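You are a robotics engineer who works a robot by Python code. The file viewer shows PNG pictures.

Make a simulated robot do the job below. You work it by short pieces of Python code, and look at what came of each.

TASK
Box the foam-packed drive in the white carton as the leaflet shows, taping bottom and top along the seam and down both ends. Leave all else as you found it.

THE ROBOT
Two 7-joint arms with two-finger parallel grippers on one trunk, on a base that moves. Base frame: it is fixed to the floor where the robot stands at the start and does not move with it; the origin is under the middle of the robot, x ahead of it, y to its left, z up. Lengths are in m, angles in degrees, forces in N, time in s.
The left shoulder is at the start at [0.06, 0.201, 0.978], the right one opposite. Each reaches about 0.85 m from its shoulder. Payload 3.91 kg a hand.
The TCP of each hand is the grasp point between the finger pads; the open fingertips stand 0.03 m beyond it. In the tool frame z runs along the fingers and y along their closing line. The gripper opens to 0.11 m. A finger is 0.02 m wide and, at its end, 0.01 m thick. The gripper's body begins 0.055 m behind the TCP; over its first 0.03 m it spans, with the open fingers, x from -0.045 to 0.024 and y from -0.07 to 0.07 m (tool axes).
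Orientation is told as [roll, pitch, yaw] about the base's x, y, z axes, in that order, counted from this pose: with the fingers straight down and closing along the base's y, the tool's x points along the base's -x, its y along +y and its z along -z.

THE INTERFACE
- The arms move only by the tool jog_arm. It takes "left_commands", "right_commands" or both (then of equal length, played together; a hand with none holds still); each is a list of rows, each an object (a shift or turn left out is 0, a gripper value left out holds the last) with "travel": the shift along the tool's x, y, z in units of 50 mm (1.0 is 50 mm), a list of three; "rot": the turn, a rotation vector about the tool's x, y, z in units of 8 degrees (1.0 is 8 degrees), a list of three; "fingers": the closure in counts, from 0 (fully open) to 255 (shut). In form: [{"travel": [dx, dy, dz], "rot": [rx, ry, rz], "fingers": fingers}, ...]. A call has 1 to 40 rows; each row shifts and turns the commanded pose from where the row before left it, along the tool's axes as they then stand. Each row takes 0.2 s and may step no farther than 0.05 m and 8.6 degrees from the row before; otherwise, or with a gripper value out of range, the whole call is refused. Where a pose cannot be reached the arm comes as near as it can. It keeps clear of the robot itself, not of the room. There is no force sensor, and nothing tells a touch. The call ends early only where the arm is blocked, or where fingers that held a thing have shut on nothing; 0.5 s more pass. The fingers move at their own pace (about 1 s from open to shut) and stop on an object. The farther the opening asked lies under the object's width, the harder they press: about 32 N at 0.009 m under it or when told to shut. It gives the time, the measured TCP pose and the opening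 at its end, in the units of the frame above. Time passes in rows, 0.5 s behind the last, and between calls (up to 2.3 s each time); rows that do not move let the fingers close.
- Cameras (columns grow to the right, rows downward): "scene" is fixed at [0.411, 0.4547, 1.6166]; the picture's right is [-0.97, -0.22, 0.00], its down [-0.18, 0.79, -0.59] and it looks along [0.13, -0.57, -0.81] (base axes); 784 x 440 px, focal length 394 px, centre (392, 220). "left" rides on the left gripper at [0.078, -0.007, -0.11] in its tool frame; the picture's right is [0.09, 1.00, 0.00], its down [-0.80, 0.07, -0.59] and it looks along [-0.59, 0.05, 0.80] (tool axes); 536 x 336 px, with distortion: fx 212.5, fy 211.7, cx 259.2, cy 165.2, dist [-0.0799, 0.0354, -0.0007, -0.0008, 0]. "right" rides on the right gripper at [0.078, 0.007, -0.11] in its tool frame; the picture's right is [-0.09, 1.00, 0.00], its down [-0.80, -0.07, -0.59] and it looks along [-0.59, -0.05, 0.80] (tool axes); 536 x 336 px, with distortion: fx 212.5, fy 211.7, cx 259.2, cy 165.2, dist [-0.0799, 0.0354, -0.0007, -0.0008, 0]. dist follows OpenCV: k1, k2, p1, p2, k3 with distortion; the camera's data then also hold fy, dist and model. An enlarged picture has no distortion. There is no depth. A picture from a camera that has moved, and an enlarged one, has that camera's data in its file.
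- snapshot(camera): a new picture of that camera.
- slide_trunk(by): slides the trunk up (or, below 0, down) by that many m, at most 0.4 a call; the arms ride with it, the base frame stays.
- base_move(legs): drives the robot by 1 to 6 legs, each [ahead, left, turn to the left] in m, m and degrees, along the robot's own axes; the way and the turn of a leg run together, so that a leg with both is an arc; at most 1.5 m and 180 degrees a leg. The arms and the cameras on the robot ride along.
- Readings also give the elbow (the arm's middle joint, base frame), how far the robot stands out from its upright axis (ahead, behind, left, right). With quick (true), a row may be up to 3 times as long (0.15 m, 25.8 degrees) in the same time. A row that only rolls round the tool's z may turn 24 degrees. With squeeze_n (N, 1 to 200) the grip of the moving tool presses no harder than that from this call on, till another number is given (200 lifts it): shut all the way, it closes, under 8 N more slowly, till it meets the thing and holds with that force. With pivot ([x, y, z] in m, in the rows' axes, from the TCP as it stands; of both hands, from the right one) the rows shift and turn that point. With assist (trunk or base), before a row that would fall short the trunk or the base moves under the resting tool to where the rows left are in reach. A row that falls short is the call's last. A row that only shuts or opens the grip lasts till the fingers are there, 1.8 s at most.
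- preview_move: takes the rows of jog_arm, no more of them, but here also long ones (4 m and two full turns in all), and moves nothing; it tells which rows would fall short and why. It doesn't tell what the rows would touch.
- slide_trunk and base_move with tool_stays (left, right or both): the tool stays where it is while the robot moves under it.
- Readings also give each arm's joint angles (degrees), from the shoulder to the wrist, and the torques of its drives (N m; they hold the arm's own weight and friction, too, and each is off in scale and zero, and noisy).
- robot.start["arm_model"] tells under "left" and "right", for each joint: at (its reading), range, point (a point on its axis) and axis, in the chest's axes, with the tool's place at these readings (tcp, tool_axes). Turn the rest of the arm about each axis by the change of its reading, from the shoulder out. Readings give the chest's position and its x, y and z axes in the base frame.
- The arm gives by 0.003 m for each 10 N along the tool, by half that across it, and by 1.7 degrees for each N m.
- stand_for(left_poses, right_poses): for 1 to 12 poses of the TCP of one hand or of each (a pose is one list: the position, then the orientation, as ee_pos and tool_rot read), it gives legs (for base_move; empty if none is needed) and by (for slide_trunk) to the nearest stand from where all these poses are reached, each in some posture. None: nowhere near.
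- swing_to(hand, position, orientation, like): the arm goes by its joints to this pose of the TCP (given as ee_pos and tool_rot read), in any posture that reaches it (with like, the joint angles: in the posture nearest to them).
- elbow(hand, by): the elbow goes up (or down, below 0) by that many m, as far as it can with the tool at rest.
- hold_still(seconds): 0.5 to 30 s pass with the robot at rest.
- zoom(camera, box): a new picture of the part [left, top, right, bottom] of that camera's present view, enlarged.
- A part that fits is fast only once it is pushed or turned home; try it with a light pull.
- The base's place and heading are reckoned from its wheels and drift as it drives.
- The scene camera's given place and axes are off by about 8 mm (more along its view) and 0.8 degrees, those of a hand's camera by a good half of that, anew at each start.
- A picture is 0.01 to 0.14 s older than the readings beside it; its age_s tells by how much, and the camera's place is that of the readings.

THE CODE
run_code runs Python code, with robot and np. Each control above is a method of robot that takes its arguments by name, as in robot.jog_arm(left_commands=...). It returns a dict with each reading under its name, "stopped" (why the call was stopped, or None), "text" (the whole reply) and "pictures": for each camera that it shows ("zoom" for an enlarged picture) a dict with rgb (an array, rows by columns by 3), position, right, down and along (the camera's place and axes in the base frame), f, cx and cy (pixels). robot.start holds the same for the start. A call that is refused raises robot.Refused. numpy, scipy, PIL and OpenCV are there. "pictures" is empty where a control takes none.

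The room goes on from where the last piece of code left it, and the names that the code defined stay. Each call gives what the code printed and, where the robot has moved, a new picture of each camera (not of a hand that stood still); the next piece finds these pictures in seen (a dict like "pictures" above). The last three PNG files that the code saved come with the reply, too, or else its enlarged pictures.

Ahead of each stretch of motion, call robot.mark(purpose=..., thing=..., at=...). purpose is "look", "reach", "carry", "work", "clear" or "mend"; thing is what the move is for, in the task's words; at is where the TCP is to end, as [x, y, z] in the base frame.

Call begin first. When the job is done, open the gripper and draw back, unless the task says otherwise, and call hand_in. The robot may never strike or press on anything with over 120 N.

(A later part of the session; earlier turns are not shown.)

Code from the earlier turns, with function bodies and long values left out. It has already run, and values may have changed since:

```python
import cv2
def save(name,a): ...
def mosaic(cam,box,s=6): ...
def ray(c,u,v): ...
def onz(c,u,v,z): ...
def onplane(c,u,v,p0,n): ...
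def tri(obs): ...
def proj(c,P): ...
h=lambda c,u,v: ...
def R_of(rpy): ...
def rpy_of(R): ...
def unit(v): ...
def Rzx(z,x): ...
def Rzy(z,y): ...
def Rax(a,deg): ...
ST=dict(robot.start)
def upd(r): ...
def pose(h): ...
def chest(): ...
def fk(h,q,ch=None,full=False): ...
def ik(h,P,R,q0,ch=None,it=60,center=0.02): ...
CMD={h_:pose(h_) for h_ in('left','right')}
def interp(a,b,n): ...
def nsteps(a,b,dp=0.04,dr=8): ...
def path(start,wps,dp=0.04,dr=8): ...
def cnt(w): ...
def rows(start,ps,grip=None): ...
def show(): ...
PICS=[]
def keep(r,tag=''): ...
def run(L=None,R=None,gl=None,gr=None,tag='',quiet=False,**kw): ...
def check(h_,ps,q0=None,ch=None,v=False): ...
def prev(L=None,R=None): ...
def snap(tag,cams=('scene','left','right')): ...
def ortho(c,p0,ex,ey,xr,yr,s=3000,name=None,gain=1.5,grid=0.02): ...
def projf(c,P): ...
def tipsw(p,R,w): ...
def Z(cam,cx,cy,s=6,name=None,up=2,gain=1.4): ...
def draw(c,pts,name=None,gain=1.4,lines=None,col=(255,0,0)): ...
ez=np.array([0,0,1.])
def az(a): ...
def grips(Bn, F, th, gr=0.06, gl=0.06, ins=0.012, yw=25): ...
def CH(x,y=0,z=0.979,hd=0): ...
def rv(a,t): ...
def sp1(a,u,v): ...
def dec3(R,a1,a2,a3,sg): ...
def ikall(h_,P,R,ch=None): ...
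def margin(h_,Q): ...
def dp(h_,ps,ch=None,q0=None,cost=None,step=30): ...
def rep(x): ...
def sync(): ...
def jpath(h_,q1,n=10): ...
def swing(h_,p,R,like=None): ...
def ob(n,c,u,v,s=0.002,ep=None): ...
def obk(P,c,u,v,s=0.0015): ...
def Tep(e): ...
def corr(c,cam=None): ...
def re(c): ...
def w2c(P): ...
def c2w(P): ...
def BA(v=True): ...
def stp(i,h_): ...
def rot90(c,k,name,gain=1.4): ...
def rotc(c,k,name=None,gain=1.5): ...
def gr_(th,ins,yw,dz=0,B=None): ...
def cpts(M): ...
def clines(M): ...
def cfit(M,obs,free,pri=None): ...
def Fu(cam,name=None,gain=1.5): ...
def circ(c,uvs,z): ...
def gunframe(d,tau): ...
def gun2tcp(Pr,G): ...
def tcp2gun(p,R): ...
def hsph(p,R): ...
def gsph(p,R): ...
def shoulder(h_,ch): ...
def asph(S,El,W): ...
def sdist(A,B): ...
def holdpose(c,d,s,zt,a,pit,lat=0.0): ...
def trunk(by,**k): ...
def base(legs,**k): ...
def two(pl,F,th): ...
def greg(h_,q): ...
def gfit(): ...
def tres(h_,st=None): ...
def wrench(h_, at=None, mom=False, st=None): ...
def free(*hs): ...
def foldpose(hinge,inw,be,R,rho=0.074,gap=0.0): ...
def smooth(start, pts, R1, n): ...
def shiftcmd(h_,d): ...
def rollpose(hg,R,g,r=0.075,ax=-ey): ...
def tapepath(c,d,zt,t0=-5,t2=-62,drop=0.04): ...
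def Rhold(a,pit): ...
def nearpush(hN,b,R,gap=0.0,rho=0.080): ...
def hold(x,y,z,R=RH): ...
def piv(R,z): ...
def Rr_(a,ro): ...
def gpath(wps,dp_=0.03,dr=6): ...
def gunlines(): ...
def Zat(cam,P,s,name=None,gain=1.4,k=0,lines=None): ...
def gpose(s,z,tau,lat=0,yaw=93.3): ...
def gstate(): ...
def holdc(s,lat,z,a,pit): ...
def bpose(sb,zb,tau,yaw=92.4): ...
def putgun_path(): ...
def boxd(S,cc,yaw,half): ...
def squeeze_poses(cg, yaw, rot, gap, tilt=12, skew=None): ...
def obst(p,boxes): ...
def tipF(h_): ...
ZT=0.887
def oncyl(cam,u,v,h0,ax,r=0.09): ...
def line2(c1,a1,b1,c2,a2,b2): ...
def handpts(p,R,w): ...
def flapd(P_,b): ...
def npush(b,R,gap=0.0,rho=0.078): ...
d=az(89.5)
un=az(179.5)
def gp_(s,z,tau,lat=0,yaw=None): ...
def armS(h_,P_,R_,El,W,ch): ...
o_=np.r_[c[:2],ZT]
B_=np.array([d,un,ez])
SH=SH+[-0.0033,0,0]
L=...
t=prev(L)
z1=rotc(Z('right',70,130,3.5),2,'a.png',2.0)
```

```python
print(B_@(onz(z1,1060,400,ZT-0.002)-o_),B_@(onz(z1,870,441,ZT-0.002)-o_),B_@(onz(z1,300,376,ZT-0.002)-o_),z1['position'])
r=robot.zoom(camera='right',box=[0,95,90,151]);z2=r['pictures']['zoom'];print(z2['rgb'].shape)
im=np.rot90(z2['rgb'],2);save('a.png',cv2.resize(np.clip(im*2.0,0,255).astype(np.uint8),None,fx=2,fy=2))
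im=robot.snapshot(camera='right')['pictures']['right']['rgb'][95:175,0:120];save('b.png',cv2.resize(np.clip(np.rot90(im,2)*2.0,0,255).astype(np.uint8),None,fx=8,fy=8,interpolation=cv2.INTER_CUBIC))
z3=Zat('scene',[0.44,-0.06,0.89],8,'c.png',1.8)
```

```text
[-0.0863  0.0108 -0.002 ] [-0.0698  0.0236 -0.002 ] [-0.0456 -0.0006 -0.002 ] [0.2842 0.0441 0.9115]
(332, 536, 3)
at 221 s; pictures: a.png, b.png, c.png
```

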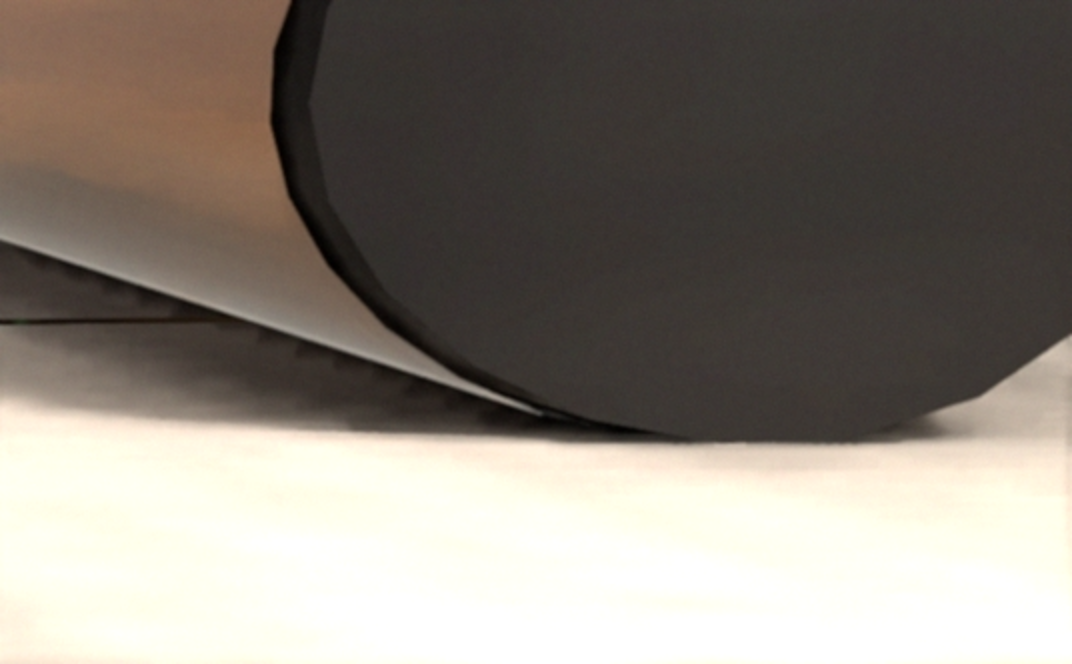

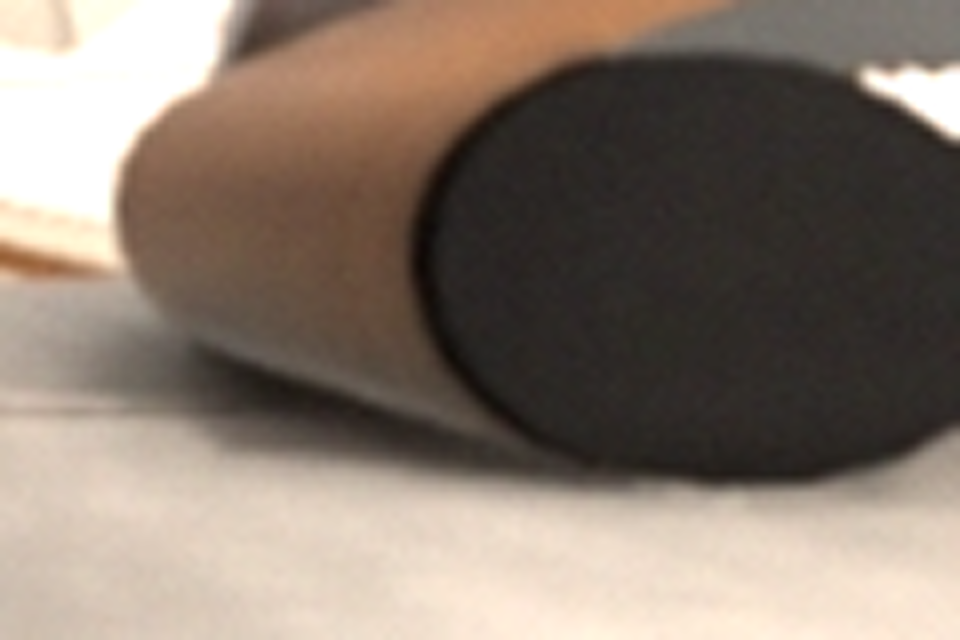

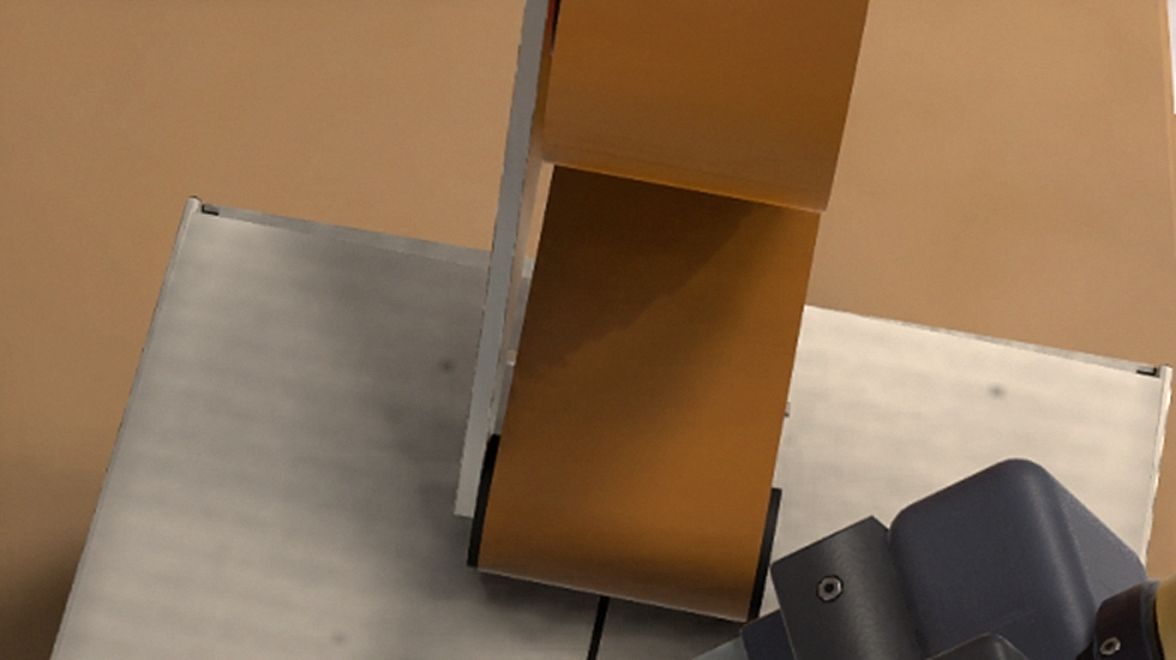

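```python
def cp(s,lat,z): return o_+s*d+lat*un+z*ez
ln=[(cp(-0.132,l_,-0.002),cp(-0.07,l_,-0.002)) for l_ in(-0.024,0.024)]
z3=Zat('scene',cp(-0.11,0,0),14,'a.png',1.8,lines=ln);draw(z3,None,'b.png',1.8)
print([ (k_) for k_ in PICS][:80] if isinstance(PICS,dict) else len(PICS))
```

```text
5
at 221 s; pictures: a.png, b.png
```

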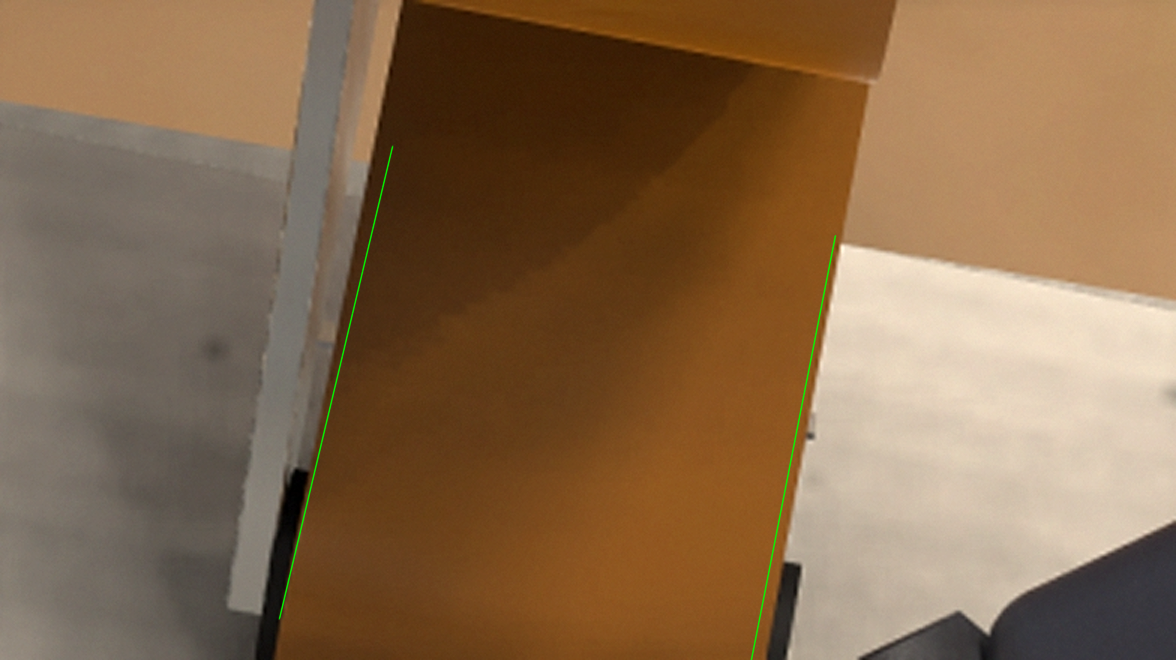

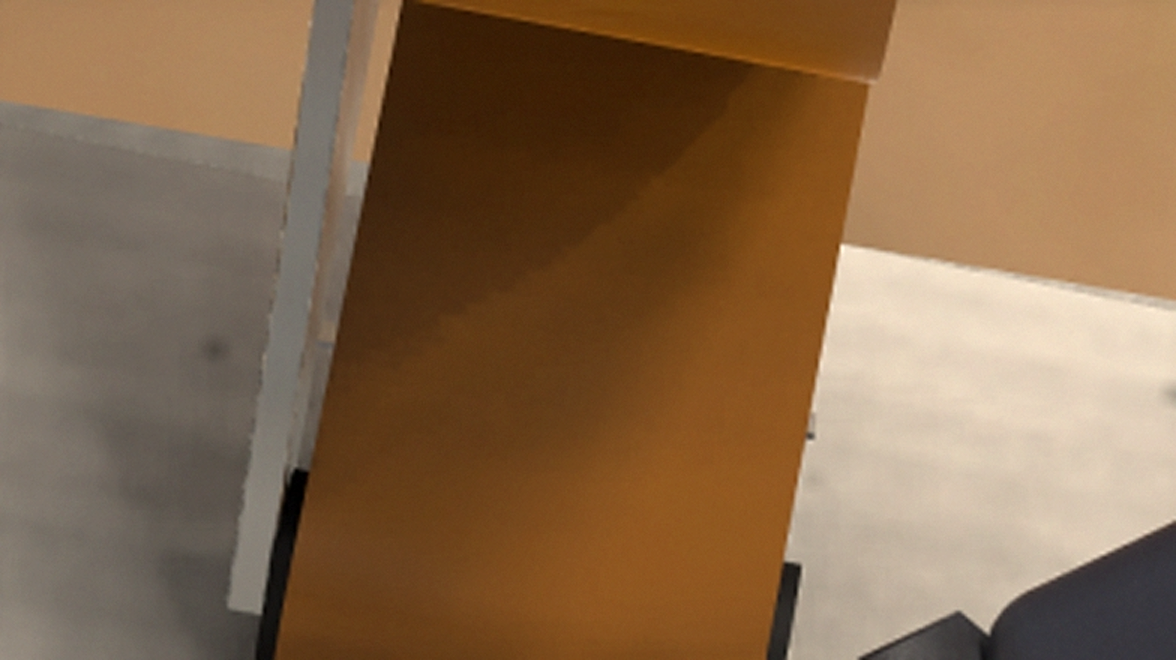

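```python
L=gpath([gp_(-0.125,0.0105,5),gp_(-0.135,0.0075,5),gp_(-0.137,0.002,5)],dp_=0.02)
robot.mark(purpose='mend',thing='tape along the top seam of the white carton',at=[float(x) for x in L[-1][0]])
run(L);gstate()
zS=Zat('scene',cp(-0.10,0,0),7,'a.png',1.6)
```

```text
left [ 0.4247 -0.1379  1.1283] [7.4, -40.0, -3.1] w 0.0219 err [ 0.0047 -0.0007  0.0043] [ 0.66 -0.02  0.07]
   q [-31.0, 55.5, 36.9, 67.2, -80.5, 78.7, 74.5] tau [-2.59, -13.06, 3.09, -3.78, -0.02, -0.51, 0.34]
right [0.4108 0.0881 0.9095] [-0.2, -55.8, 23.0] w 0.0761 err [ 0.0013 -0.0005  0.0041] [ 0.21 -0.78 -0.16]
   q [-66.1, 71.5, -43.9, 107.6, -4.3, -28.2, 34.9] tau [-1.55, -9.92, -1.35, -1.01, -0.12, 0.64, 0.07]
t 223.0 base [-0.1152, 0.0005, 0.5] chest [-0.1151, -0.0002, 1.0783] stopped None
roller s,lat,z [-0.1326  0.001   0.0089] cmd [-0.137 -0.     0.002] force [0.7 1.  6.1] right force [ 0.3 -0.1  8.8] w 0.0219
at 223 s; pictures: scene, left, a.png
```

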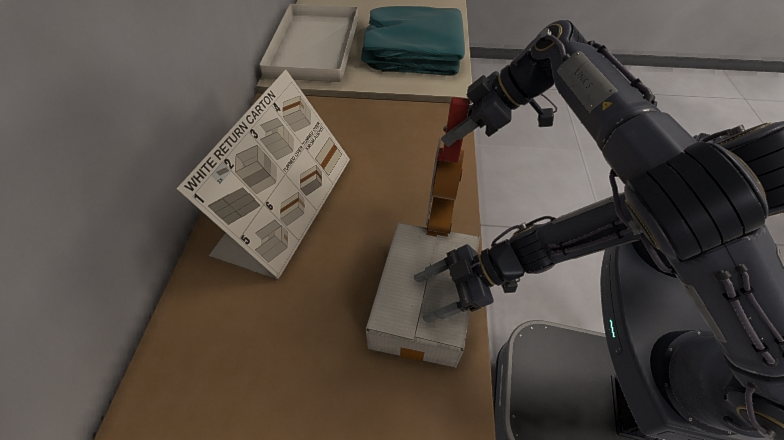

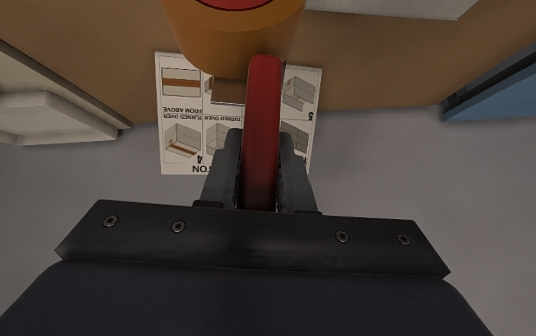

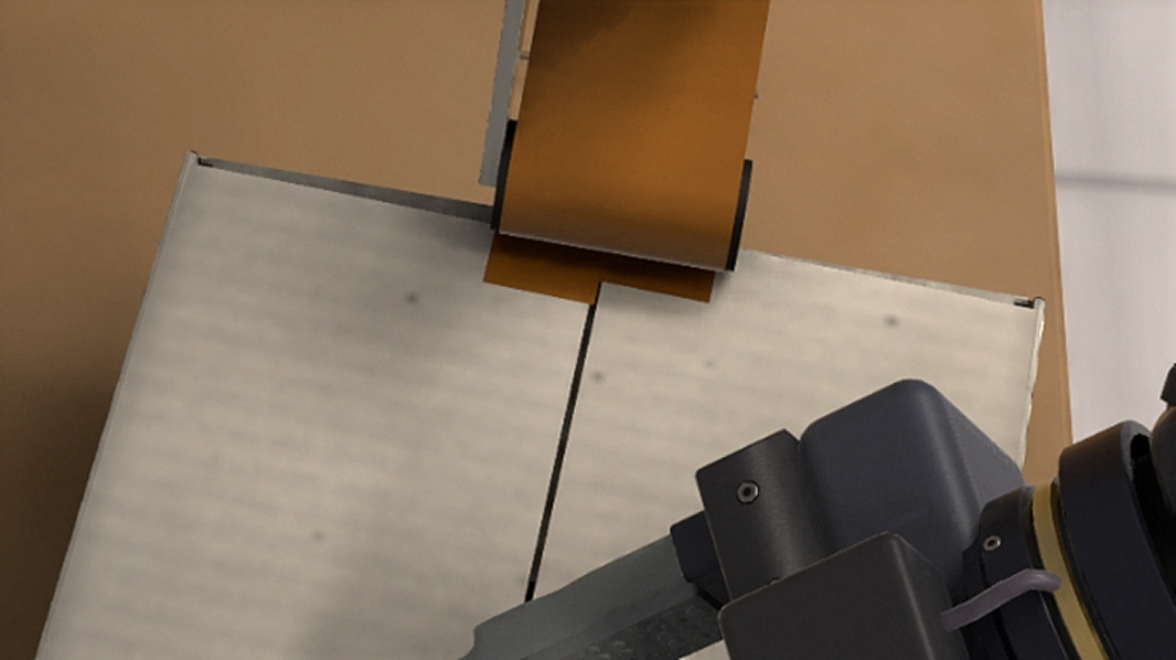

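```python
L=gpath([gp_(-0.072,0.002,5,0,90.5)],dp_=0.012)
robot.mark(purpose='work',thing='tape along the top seam of the white carton',at=[float(x) for x in L[-1][0]])
run(L);gstate()
zS=Zat('scene',cp(-0.06,0,0),5,'a.png',1.6)
z1=rotc(Z('right',70,130,3.5),2,'b.png',2.0)
```

```text
left [ 0.4245 -0.0729  1.1282] [7.1, -40.4, -4.3] w 0.0219 err [ 0.005  -0.0009  0.0042] [ 0.4  -0.41 -0.22]
   q [-22.6, 46.5, 37.3, 80.0, -79.2, 72.8, 74.6] tau [-1.97, -9.2, 1.7, -2.39, 0.67, 0.1, 0.24]
right [0.4107 0.0884 0.9094] [0.1, -55.7, 22.8] w 0.0761 err [ 0.0012 -0.0002  0.004 ] [ 0.32 -0.62 -0.12]
   q [-65.9, 71.4, -43.9, 107.6, -4.4, -28.2, 35.0] tau [-1.8, -10.33, -1.31, -1.03, -0.09, 0.61, 0.05]
t 224.5 base [-0.1152, 0.0005, 0.5] chest [-0.115, 0.0009, 1.0783] stopped None
roller s,lat,z [-0.0688 -0.0012  0.0086] cmd [-0.072 -0.     0.002] force [-0.9 -0.   9.6] right force [ 0.7 -1.   7.9] w 0.0219
at 224 s; pictures: scene, left, a.png, b.png
```

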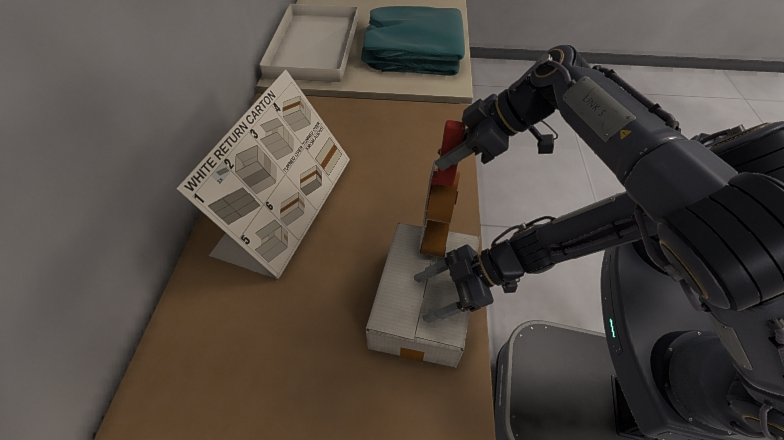

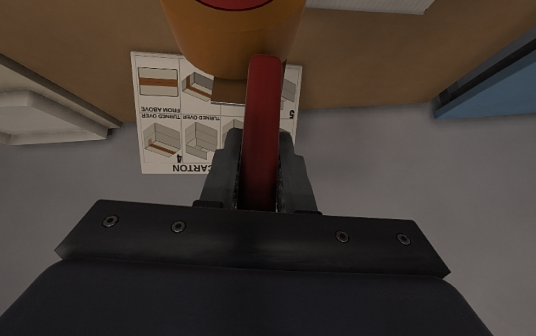

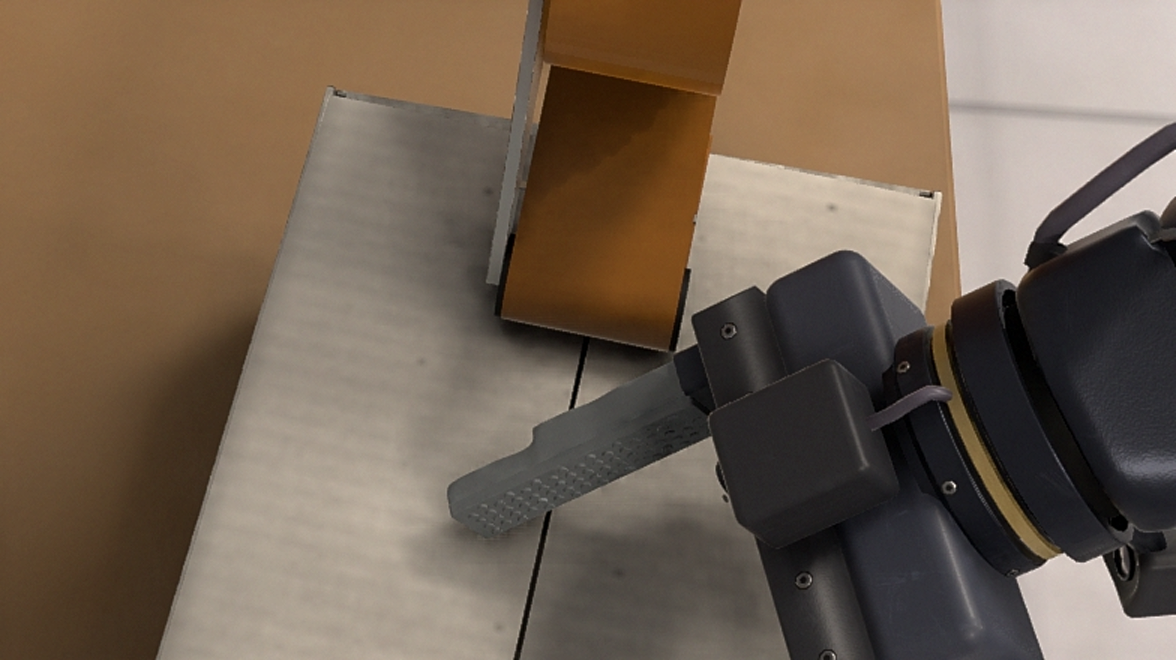

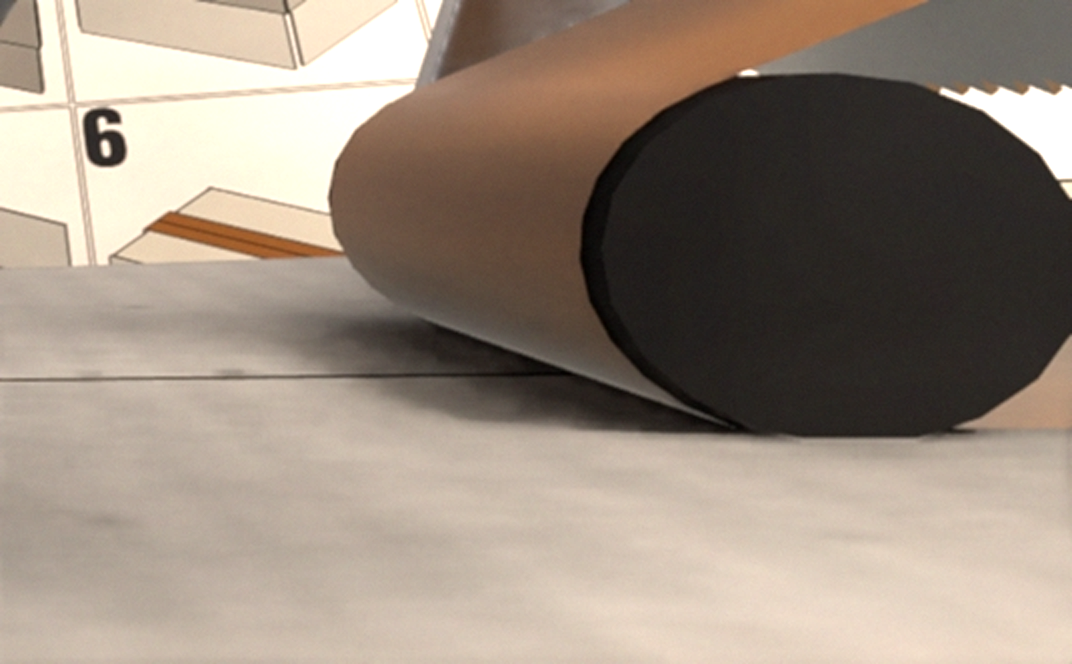

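```python
pr,Rr=CMD['right']
h1=holdc(0.045,0.052,0.008,5.5,39);h2=holdc(0.045,0.052,-0.008,5.5,39)
R=path(CMD['right'],[(pr+[-0.002,0,0.014],Rr),h1,h2+(0.009,)],dp=0.025)
t=prev(None,R);print(t)
if 'every' in t:
    robot.mark(purpose='work',thing='white carton, held steady by its near top flap',at=[float(x) for x in h2[0]])
    run(None,R);gstate()
    zS=Zat('scene',cp(0.0,0,0),3,'a.png',1.5)
    z1=Zat('right',cp(-0.09,0,0),3.5,'b.png',2.0,k=2)
```

```text
every row is in reach
left [ 0.4243 -0.0727  1.1281] [7.5, -40.5, -4.3] w 0.0219 err [ 0.0048 -0.0007  0.0041] [ 0.7  -0.53  0.04]
   q [-22.6, 46.5, 37.2, 80.0, -79.3, 72.8, 74.6] tau [-2.11, -8.83, 2.18, -3.04, 0.71, 0.0, 0.21]
right [0.3606 0.0955 0.9111] [0.0, -51.9, 5.4] w 0.0761 err [ 0.0017 -0.0003  0.0054] [ 0.09 -0.9  -0.1 ]
   q [-84.6, 78.8, -51.5, 108.2, 17.5, -7.8, 41.9] tau [-0.62, -8.74, -0.58, -0.33, 0.03, 1.25, 0.14]
t 226.0 base [-0.1152, 0.0005, 0.5] chest [-0.1155, 0.0009, 1.0786] stopped None
roller s,lat,z [-0.0673 -0.0012  0.0088] cmd [-0.072 -0.     0.002] force [-0.6 -0.2  9. ] right force [ 0.5 -2.  11.6] w 0.0219
at 226 s; pictures: scene, right, a.png, b.png
```

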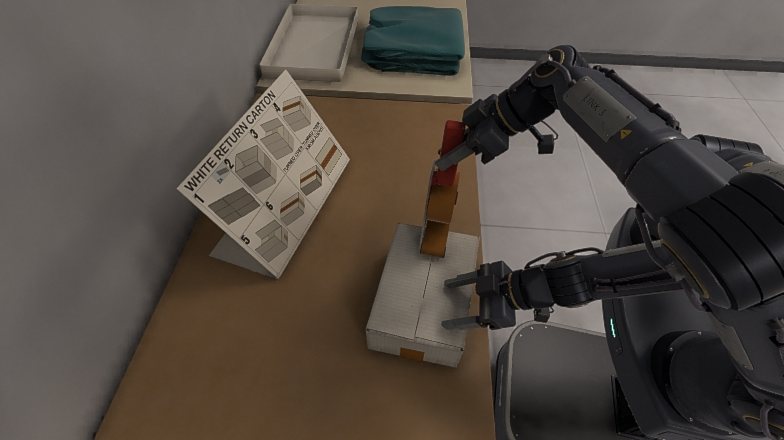

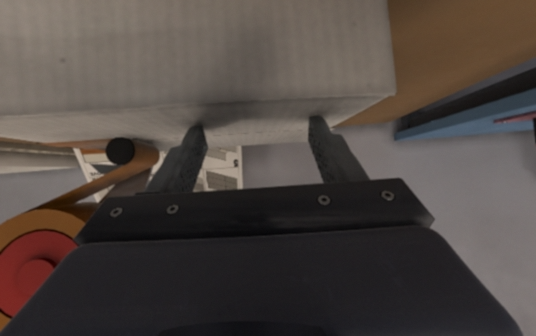

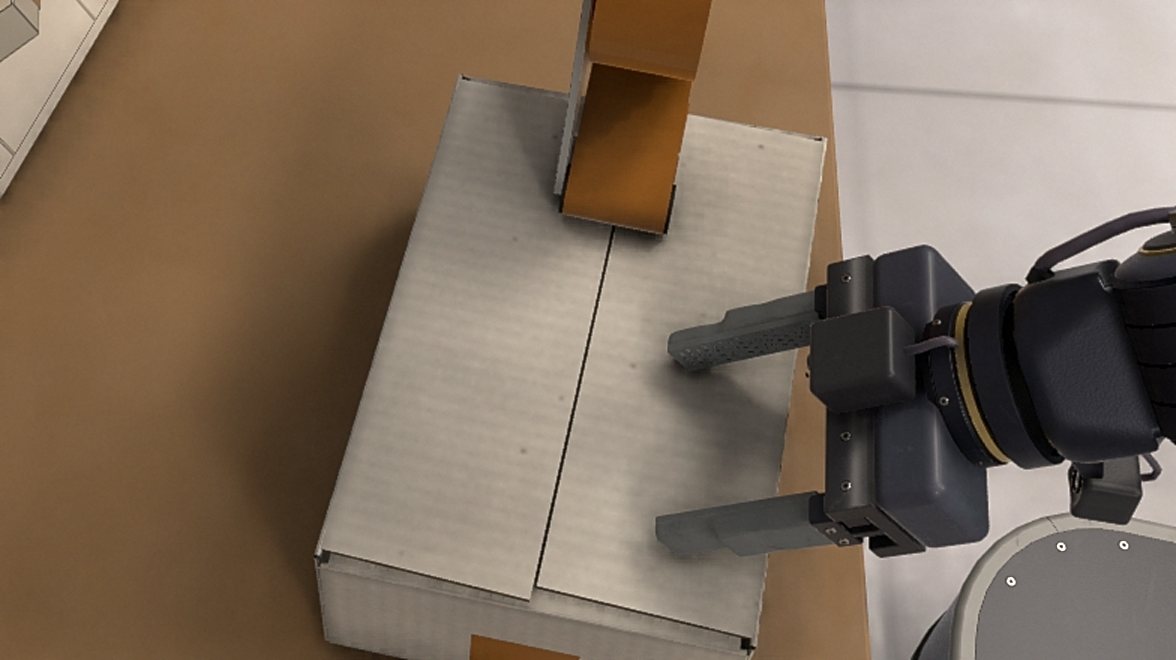

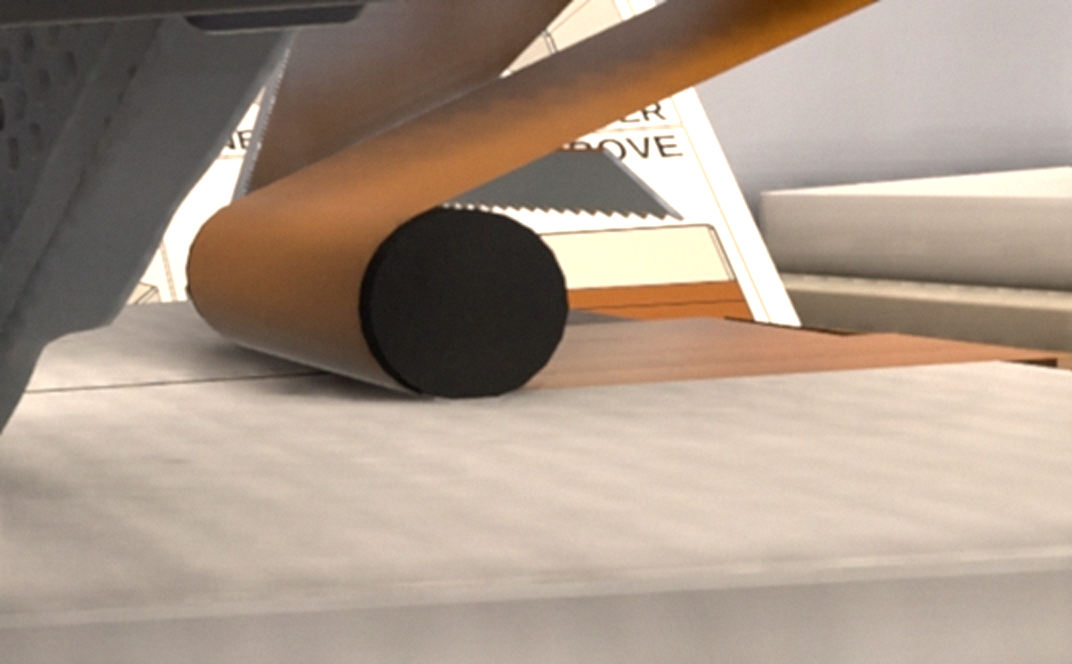

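```python
def topw(s):
    f=(s+0.072)/0.19;tau=5-72*f;return gp_(s,0.0035-0.0055*np.sin(np.radians(tau))**2,tau,0.0005,90.3)
ss=np.linspace(-0.072,0.118,15)[1:]
L=[gun2tcp(*topw(s)) for s in ss]
t=prev(L);print(t)
if 'every' in t:
    robot.mark(purpose='work',thing='tape along the top seam of the white carton',at=[float(x) for x in L[-1][0]])
    run(L[:8]);gstate()
    zS=Zat('scene',cp(0.0,0,0),3,'a.png',1.5)
    z1=Zat('right',cp(-0.01,0,0),1.6,'b.png',2.0,k=2)
```

```text
every row is in reach
left [0.4246 0.2035 1.1034] [-45.8, -30.7, 27.7] w 0.0219 err [ 0.0057 -0.0005  0.0036] [-1.91 -0.18 -0.17]
   q [61.0, 31.6, 73.9, 106.0, -38.8, 24.7, 34.5] tau [-2.16, -9.94, 2.99, -2.16, -0.6, 0.42, -0.46]
right [0.3602 0.0958 0.911 ] [0.1, -52.0, 5.3] w 0.0761 err [ 0.0013 -0.      0.0053] [ 0.16 -0.99 -0.12]
   q [-84.6, 78.8, -51.5, 108.5, 17.5, -8.2, 42.0] tau [-0.05, -8.6, -0.64, 0.0, -0.01, 1.45, 0.08]
t 228.0 base [-0.1152, 0.0005, 0.5] chest [-0.1163, 0.0011, 1.079] stopped None
roller s,lat,z [0.0315 0.0001 0.0112] cmd [0.0366 0.0005 0.0016] force [-0.3  0.   6.1] right force [ 1.2 -1.3 12.5] w 0.0219
at 228 s; pictures: scene, left, a.png, b.png
```

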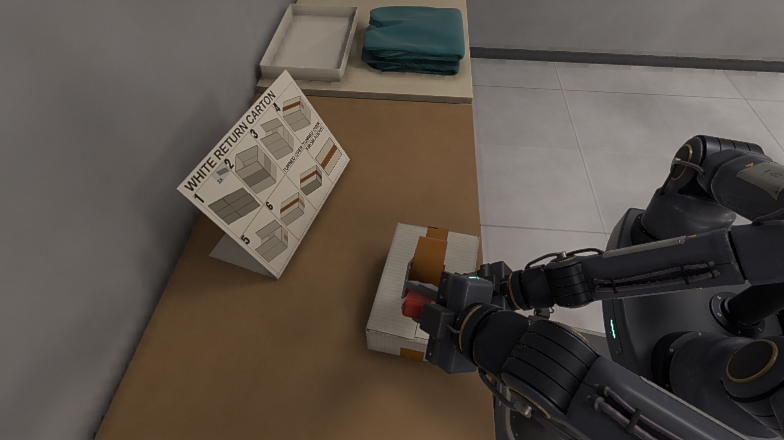

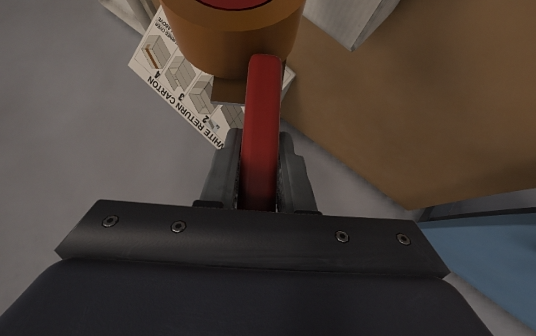

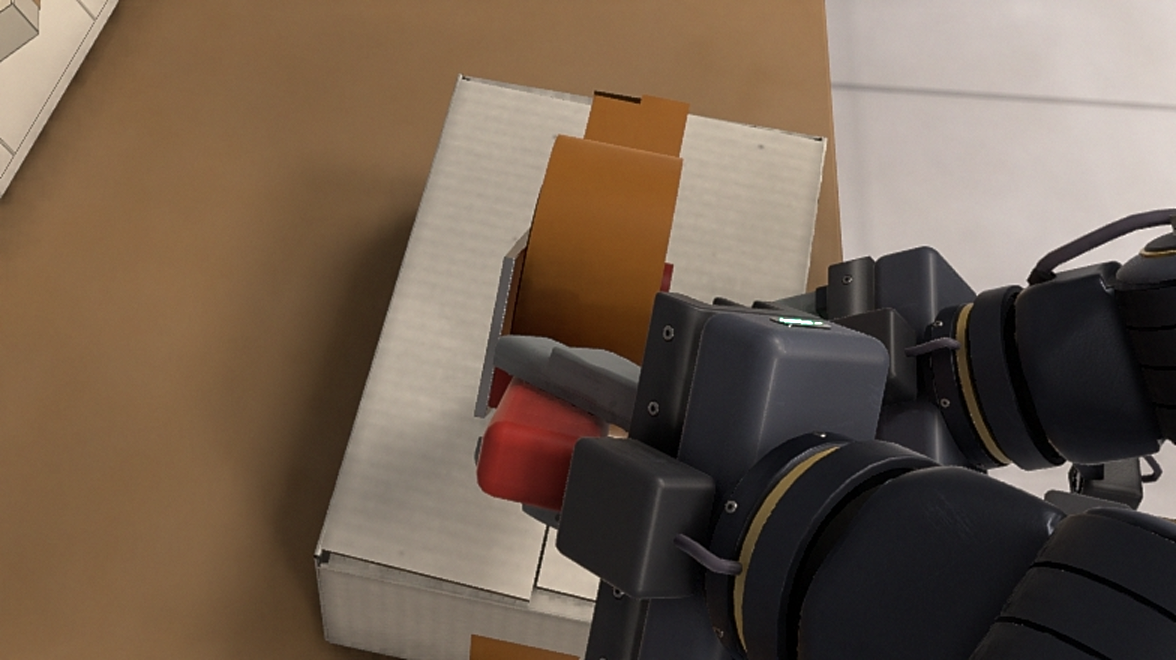

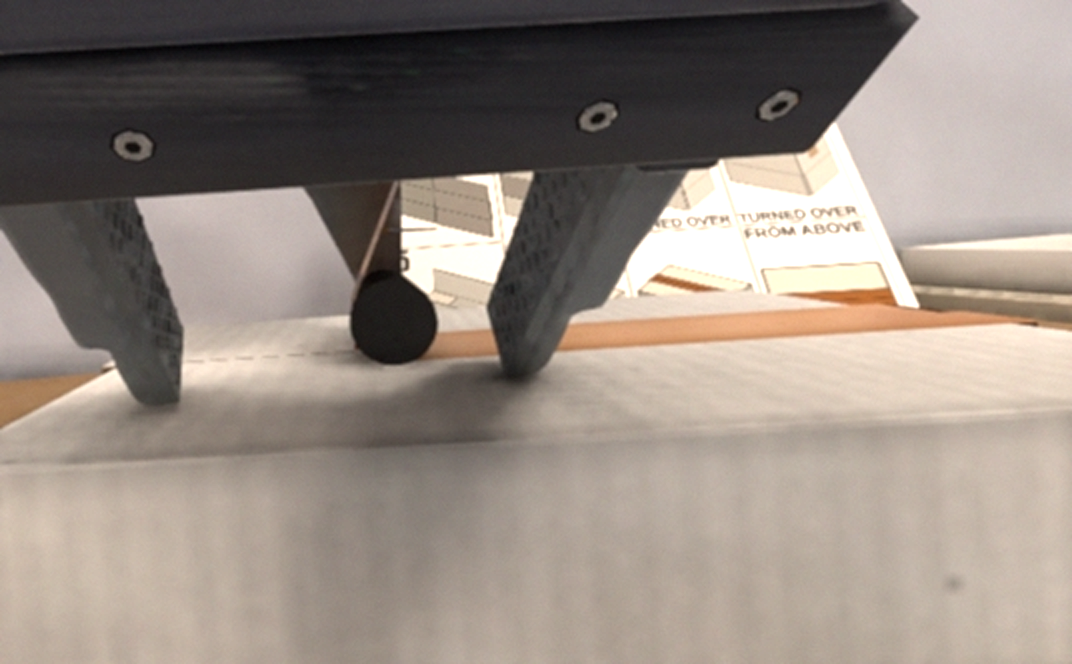

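```python
Lr=L[8:];sv=CMD['left'];CMD['left']=Lr[-1]
Lr=Lr+gpath([gp_(0.126,-0.0005,-69,0.0005,91),gp_(0.133,0.001,-70,0.0005),gp_(0.138,0.000,-70,0.0005),gp_(0.139,-0.006,-70,0.0005),gp_(0.1365,-0.015,-70,0.0005)],dp_=0.012)
CMD['left']=sv
t=prev(Lr);print(t)
if 'every' in t:
    robot.mark(purpose='work',thing='tape along the top seam and over the left end of the white carton',at=[float(x) for x in Lr[-1][0]])
    run(Lr);gstate()
    zS=Zat('scene',cp(0.03,0,0),3,'a.png',1.5)
    z1=Zat('right',cp(0.08,0,0),2.2,'b.png',2.0,k=2)
```

```text
every row is in reach
left [0.419  0.4026 0.9806] [-74.0, -13.4, 40.1] w 0.0219 err [ 0.0046  0.0008 -0.0024] [ 0.76 -0.2   0.15]
   q [84.6, 76.6, 88.6, 83.9, -27.2, 49.1, -0.4] tau [-4.06, -14.52, 8.52, 3.18, 2.51, -0.01, 0.56]
right [0.3605 0.0958 0.911 ] [0.0, -51.9, 5.4] w 0.0761 err [ 0.0016 -0.      0.0053] [ 0.09 -0.9  -0.1 ]
   q [-84.6, 78.5, -51.6, 108.7, 17.4, -8.1, 41.9] tau [-0.17, -8.7, -0.57, -0.08, -0.04, 1.38, 0.1]
t 230.6 base [-0.1152, 0.0005, 0.5] chest [-0.1159, 0.0014, 1.0775] stopped None
roller s,lat,z [ 0.1413  0.0007 -0.0182] cmd [ 0.1365  0.0005 -0.015 ] force [ 2.7 -0.1 -3.3] right force [ 0.9 -1.4 12.5] w 0.0219
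at 231 s; pictures: scene, left, a.png, b.png
```

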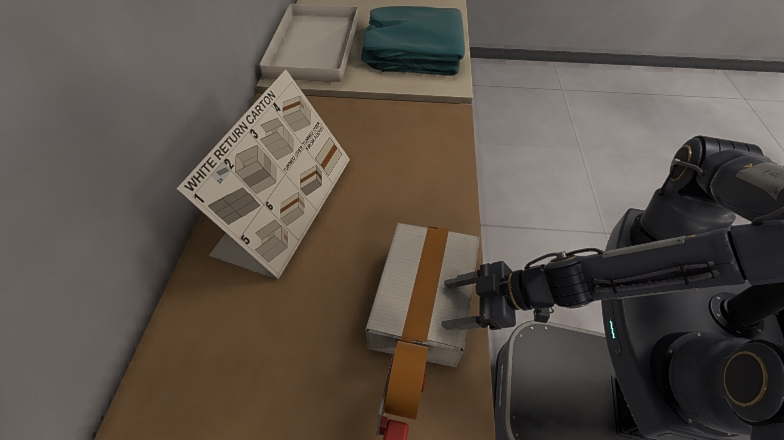

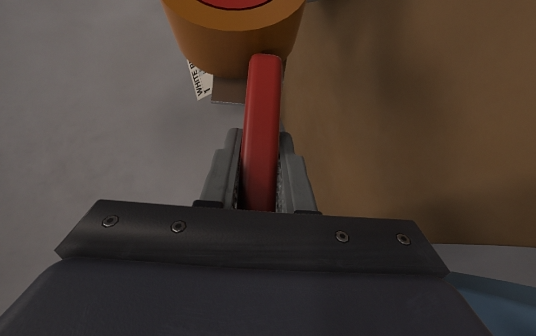

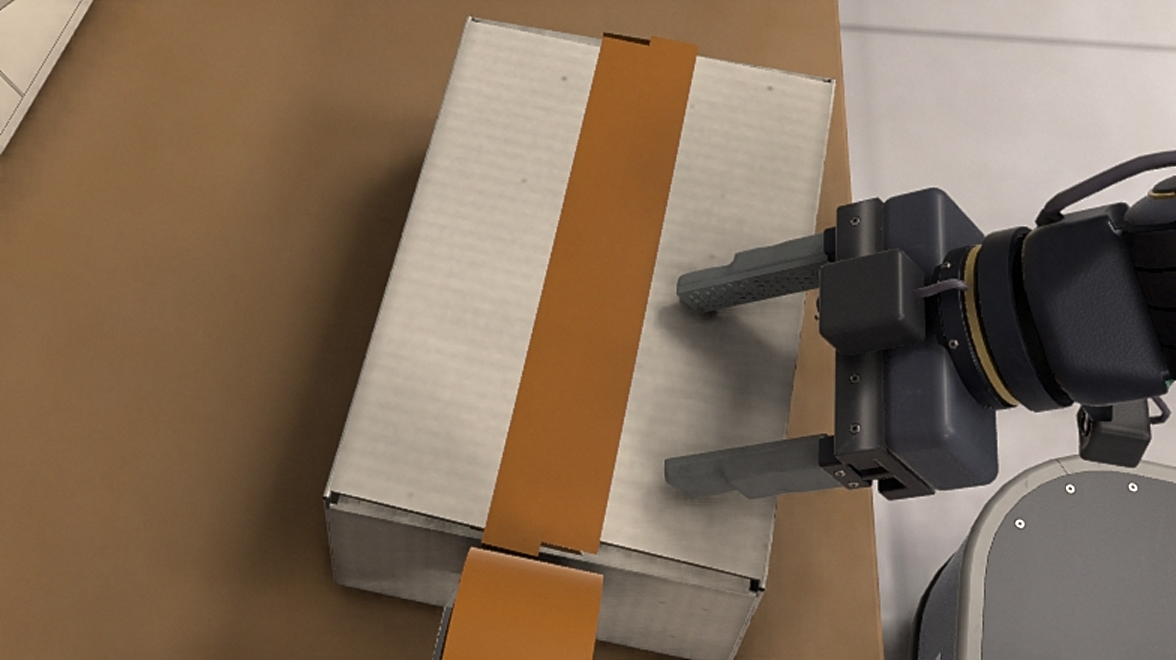

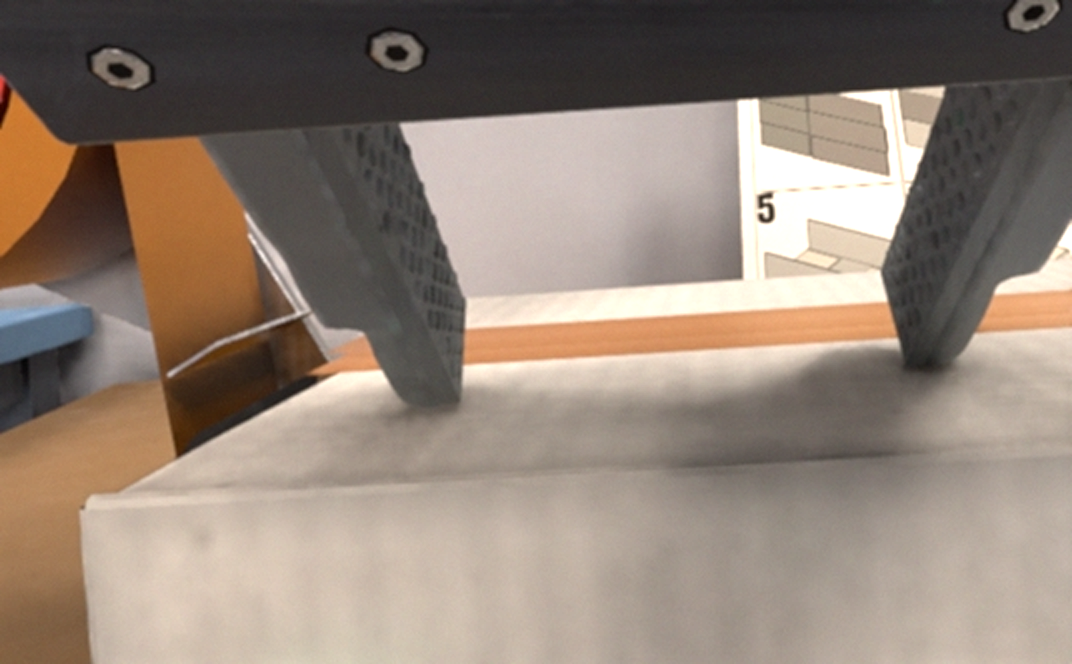

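```python
zS=Zat('scene',cp(0.13,0,0),12,'a.png',1.8)
print(B_@(onz(zS,900,420,0.8835)-o_))
```

```text
[ 0.1301  0.0325 -0.0035]
at 231 s; pictures: a.png
```

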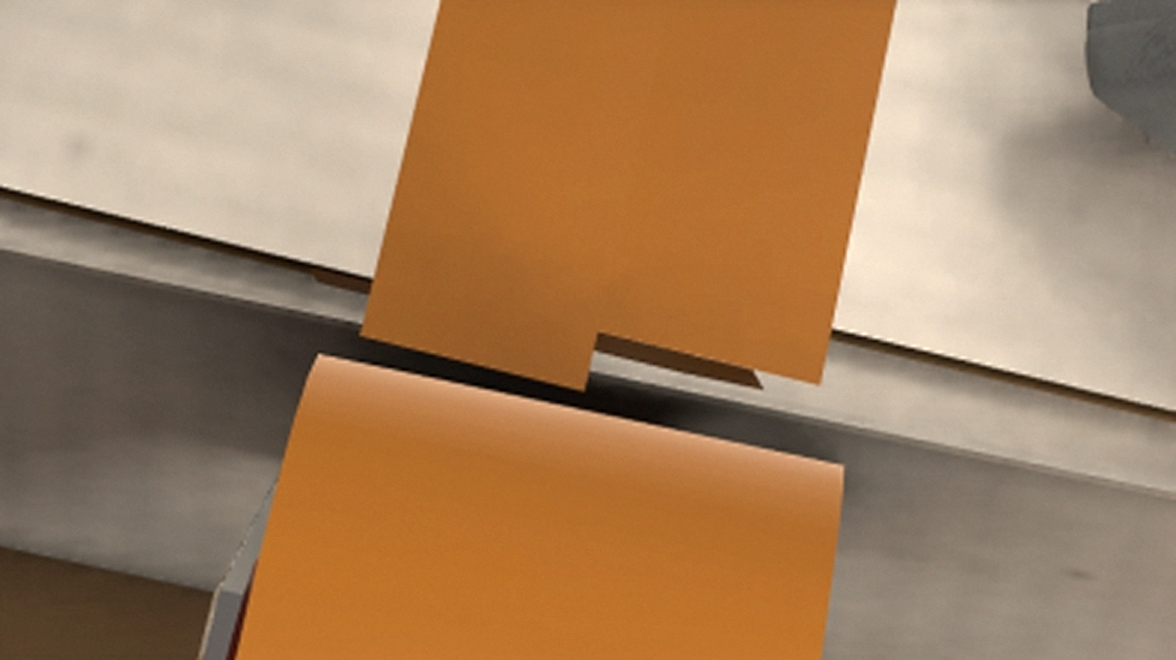

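```python
L=gpath([gp_(0.1325,-0.0105,-70,0.001)],dp_=0.004)
robot.mark(purpose='work',thing='tape down the left end of the white carton',at=[float(x) for x in L[-1][0]])
run(L);gstate()
zS=Zat('scene',cp(0.13,0,0),12,'a.png',1.8)
```

```text
left [0.4191 0.4007 0.9847] [-73.4, -13.8, 40.3] w 0.0219 err [ 0.0052  0.0029 -0.0028] [ 1.47 -0.13  0.49]
   q [84.9, 75.5, 88.5, 85.1, -27.4, 48.1, 0.4] tau [-6.3, -13.61, 8.37, 4.05, 3.09, 0.55, 0.89]
right [0.3605 0.096  0.911 ] [0.1, -52.1, 5.3] w 0.0761 err [0.0016 0.0002 0.0053] [ 0.17 -1.09 -0.12]
   q [-84.6, 78.5, -51.6, 108.7, 17.4, -8.2, 41.9] tau [-0.35, -9.32, -0.33, 0.24, -0.07, 1.35, 0.07]
t 231.5 base [-0.1152, 0.0005, 0.5] chest [-0.1159, 0.0019, 1.0775] stopped None
roller s,lat,z [ 0.1409 -0.0005 -0.0167] cmd [ 0.1325  0.001  -0.0105] force [ 6.4 -0.2 -3.4] right force [ 0.9 -2.6 11.7] w 0.0219
at 231 s; pictures: scene, left, a.png
```

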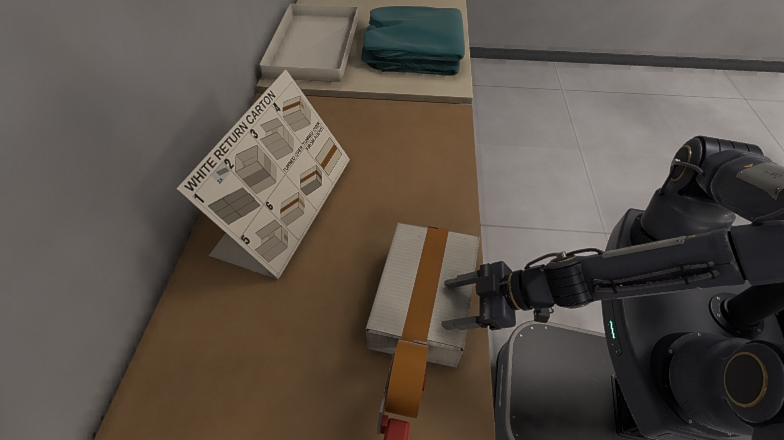

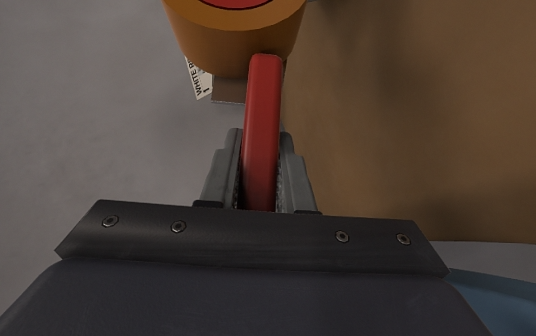

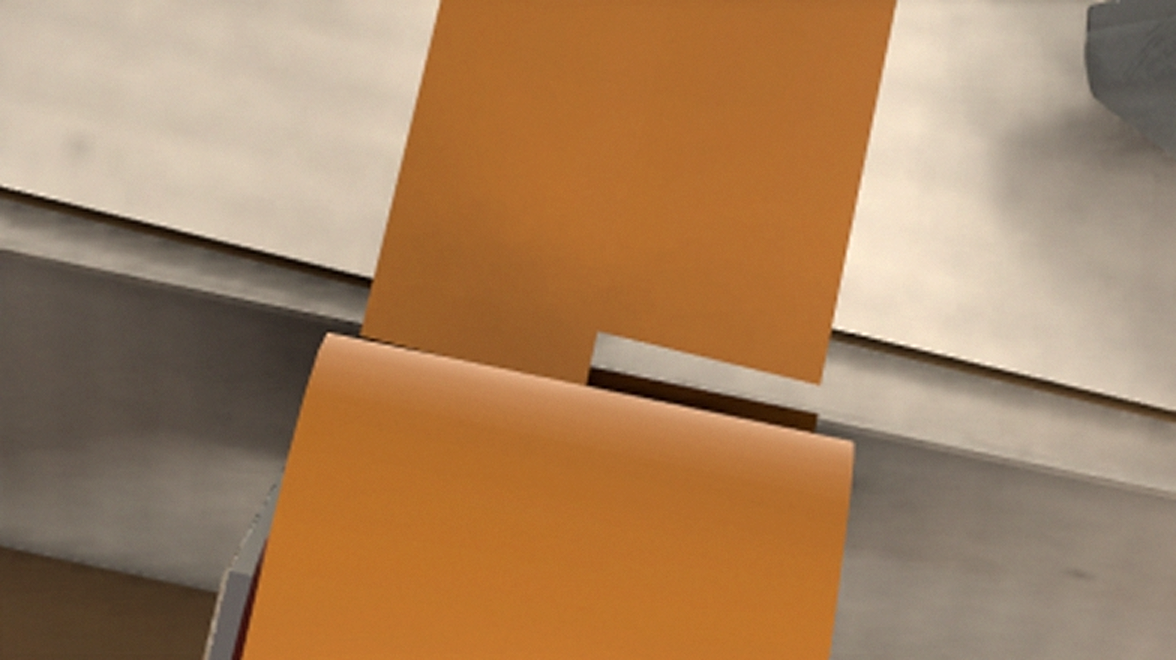

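```python
L=gpath([gp_(0.1325,-0.046,-66,0.001)],dp_=0.008)
robot.mark(purpose='work',thing='tape down the left end of the white carton',at=[float(x) for x in L[-1][0]])
run(L);gstate()
zS=Zat('scene',cp(0.13,0,-0.02),8,'a.png',1.8)
```

```text
left [0.4195 0.3927 0.9629] [-70.0, -15.9, 39.2] w 0.0219 err [ 0.0054  0.0032 -0.0038] [1.34 0.22 0.26]
   q [84.5, 75.4, 85.9, 86.6, -29.9, 45.4, -1.0] tau [-6.13, -13.12, 8.59, 4.31, 2.94, 0.48, 0.8]
right [0.3604 0.0958 0.911 ] [0.1, -52.1, 5.3] w 0.0761 err [ 0.0015 -0.      0.0053] [ 0.17 -1.09 -0.12]
   q [-84.6, 78.5, -51.6, 108.7, 17.4, -8.2, 41.9] tau [-0.08, -8.96, -0.22, 0.03, -0.04, 1.41, 0.05]
t 232.8 base [-0.1152, 0.0005, 0.5] chest [-0.1159, 0.0017, 1.0775] stopped None
roller s,lat,z [ 0.1412  0.0009 -0.0525] cmd [ 0.1325  0.001  -0.046 ] force [ 6.3 -0.1 -2.9] right force [ 0.7 -1.6 12.9] w 0.0219
at 233 s; pictures: scene, left, a.png
```

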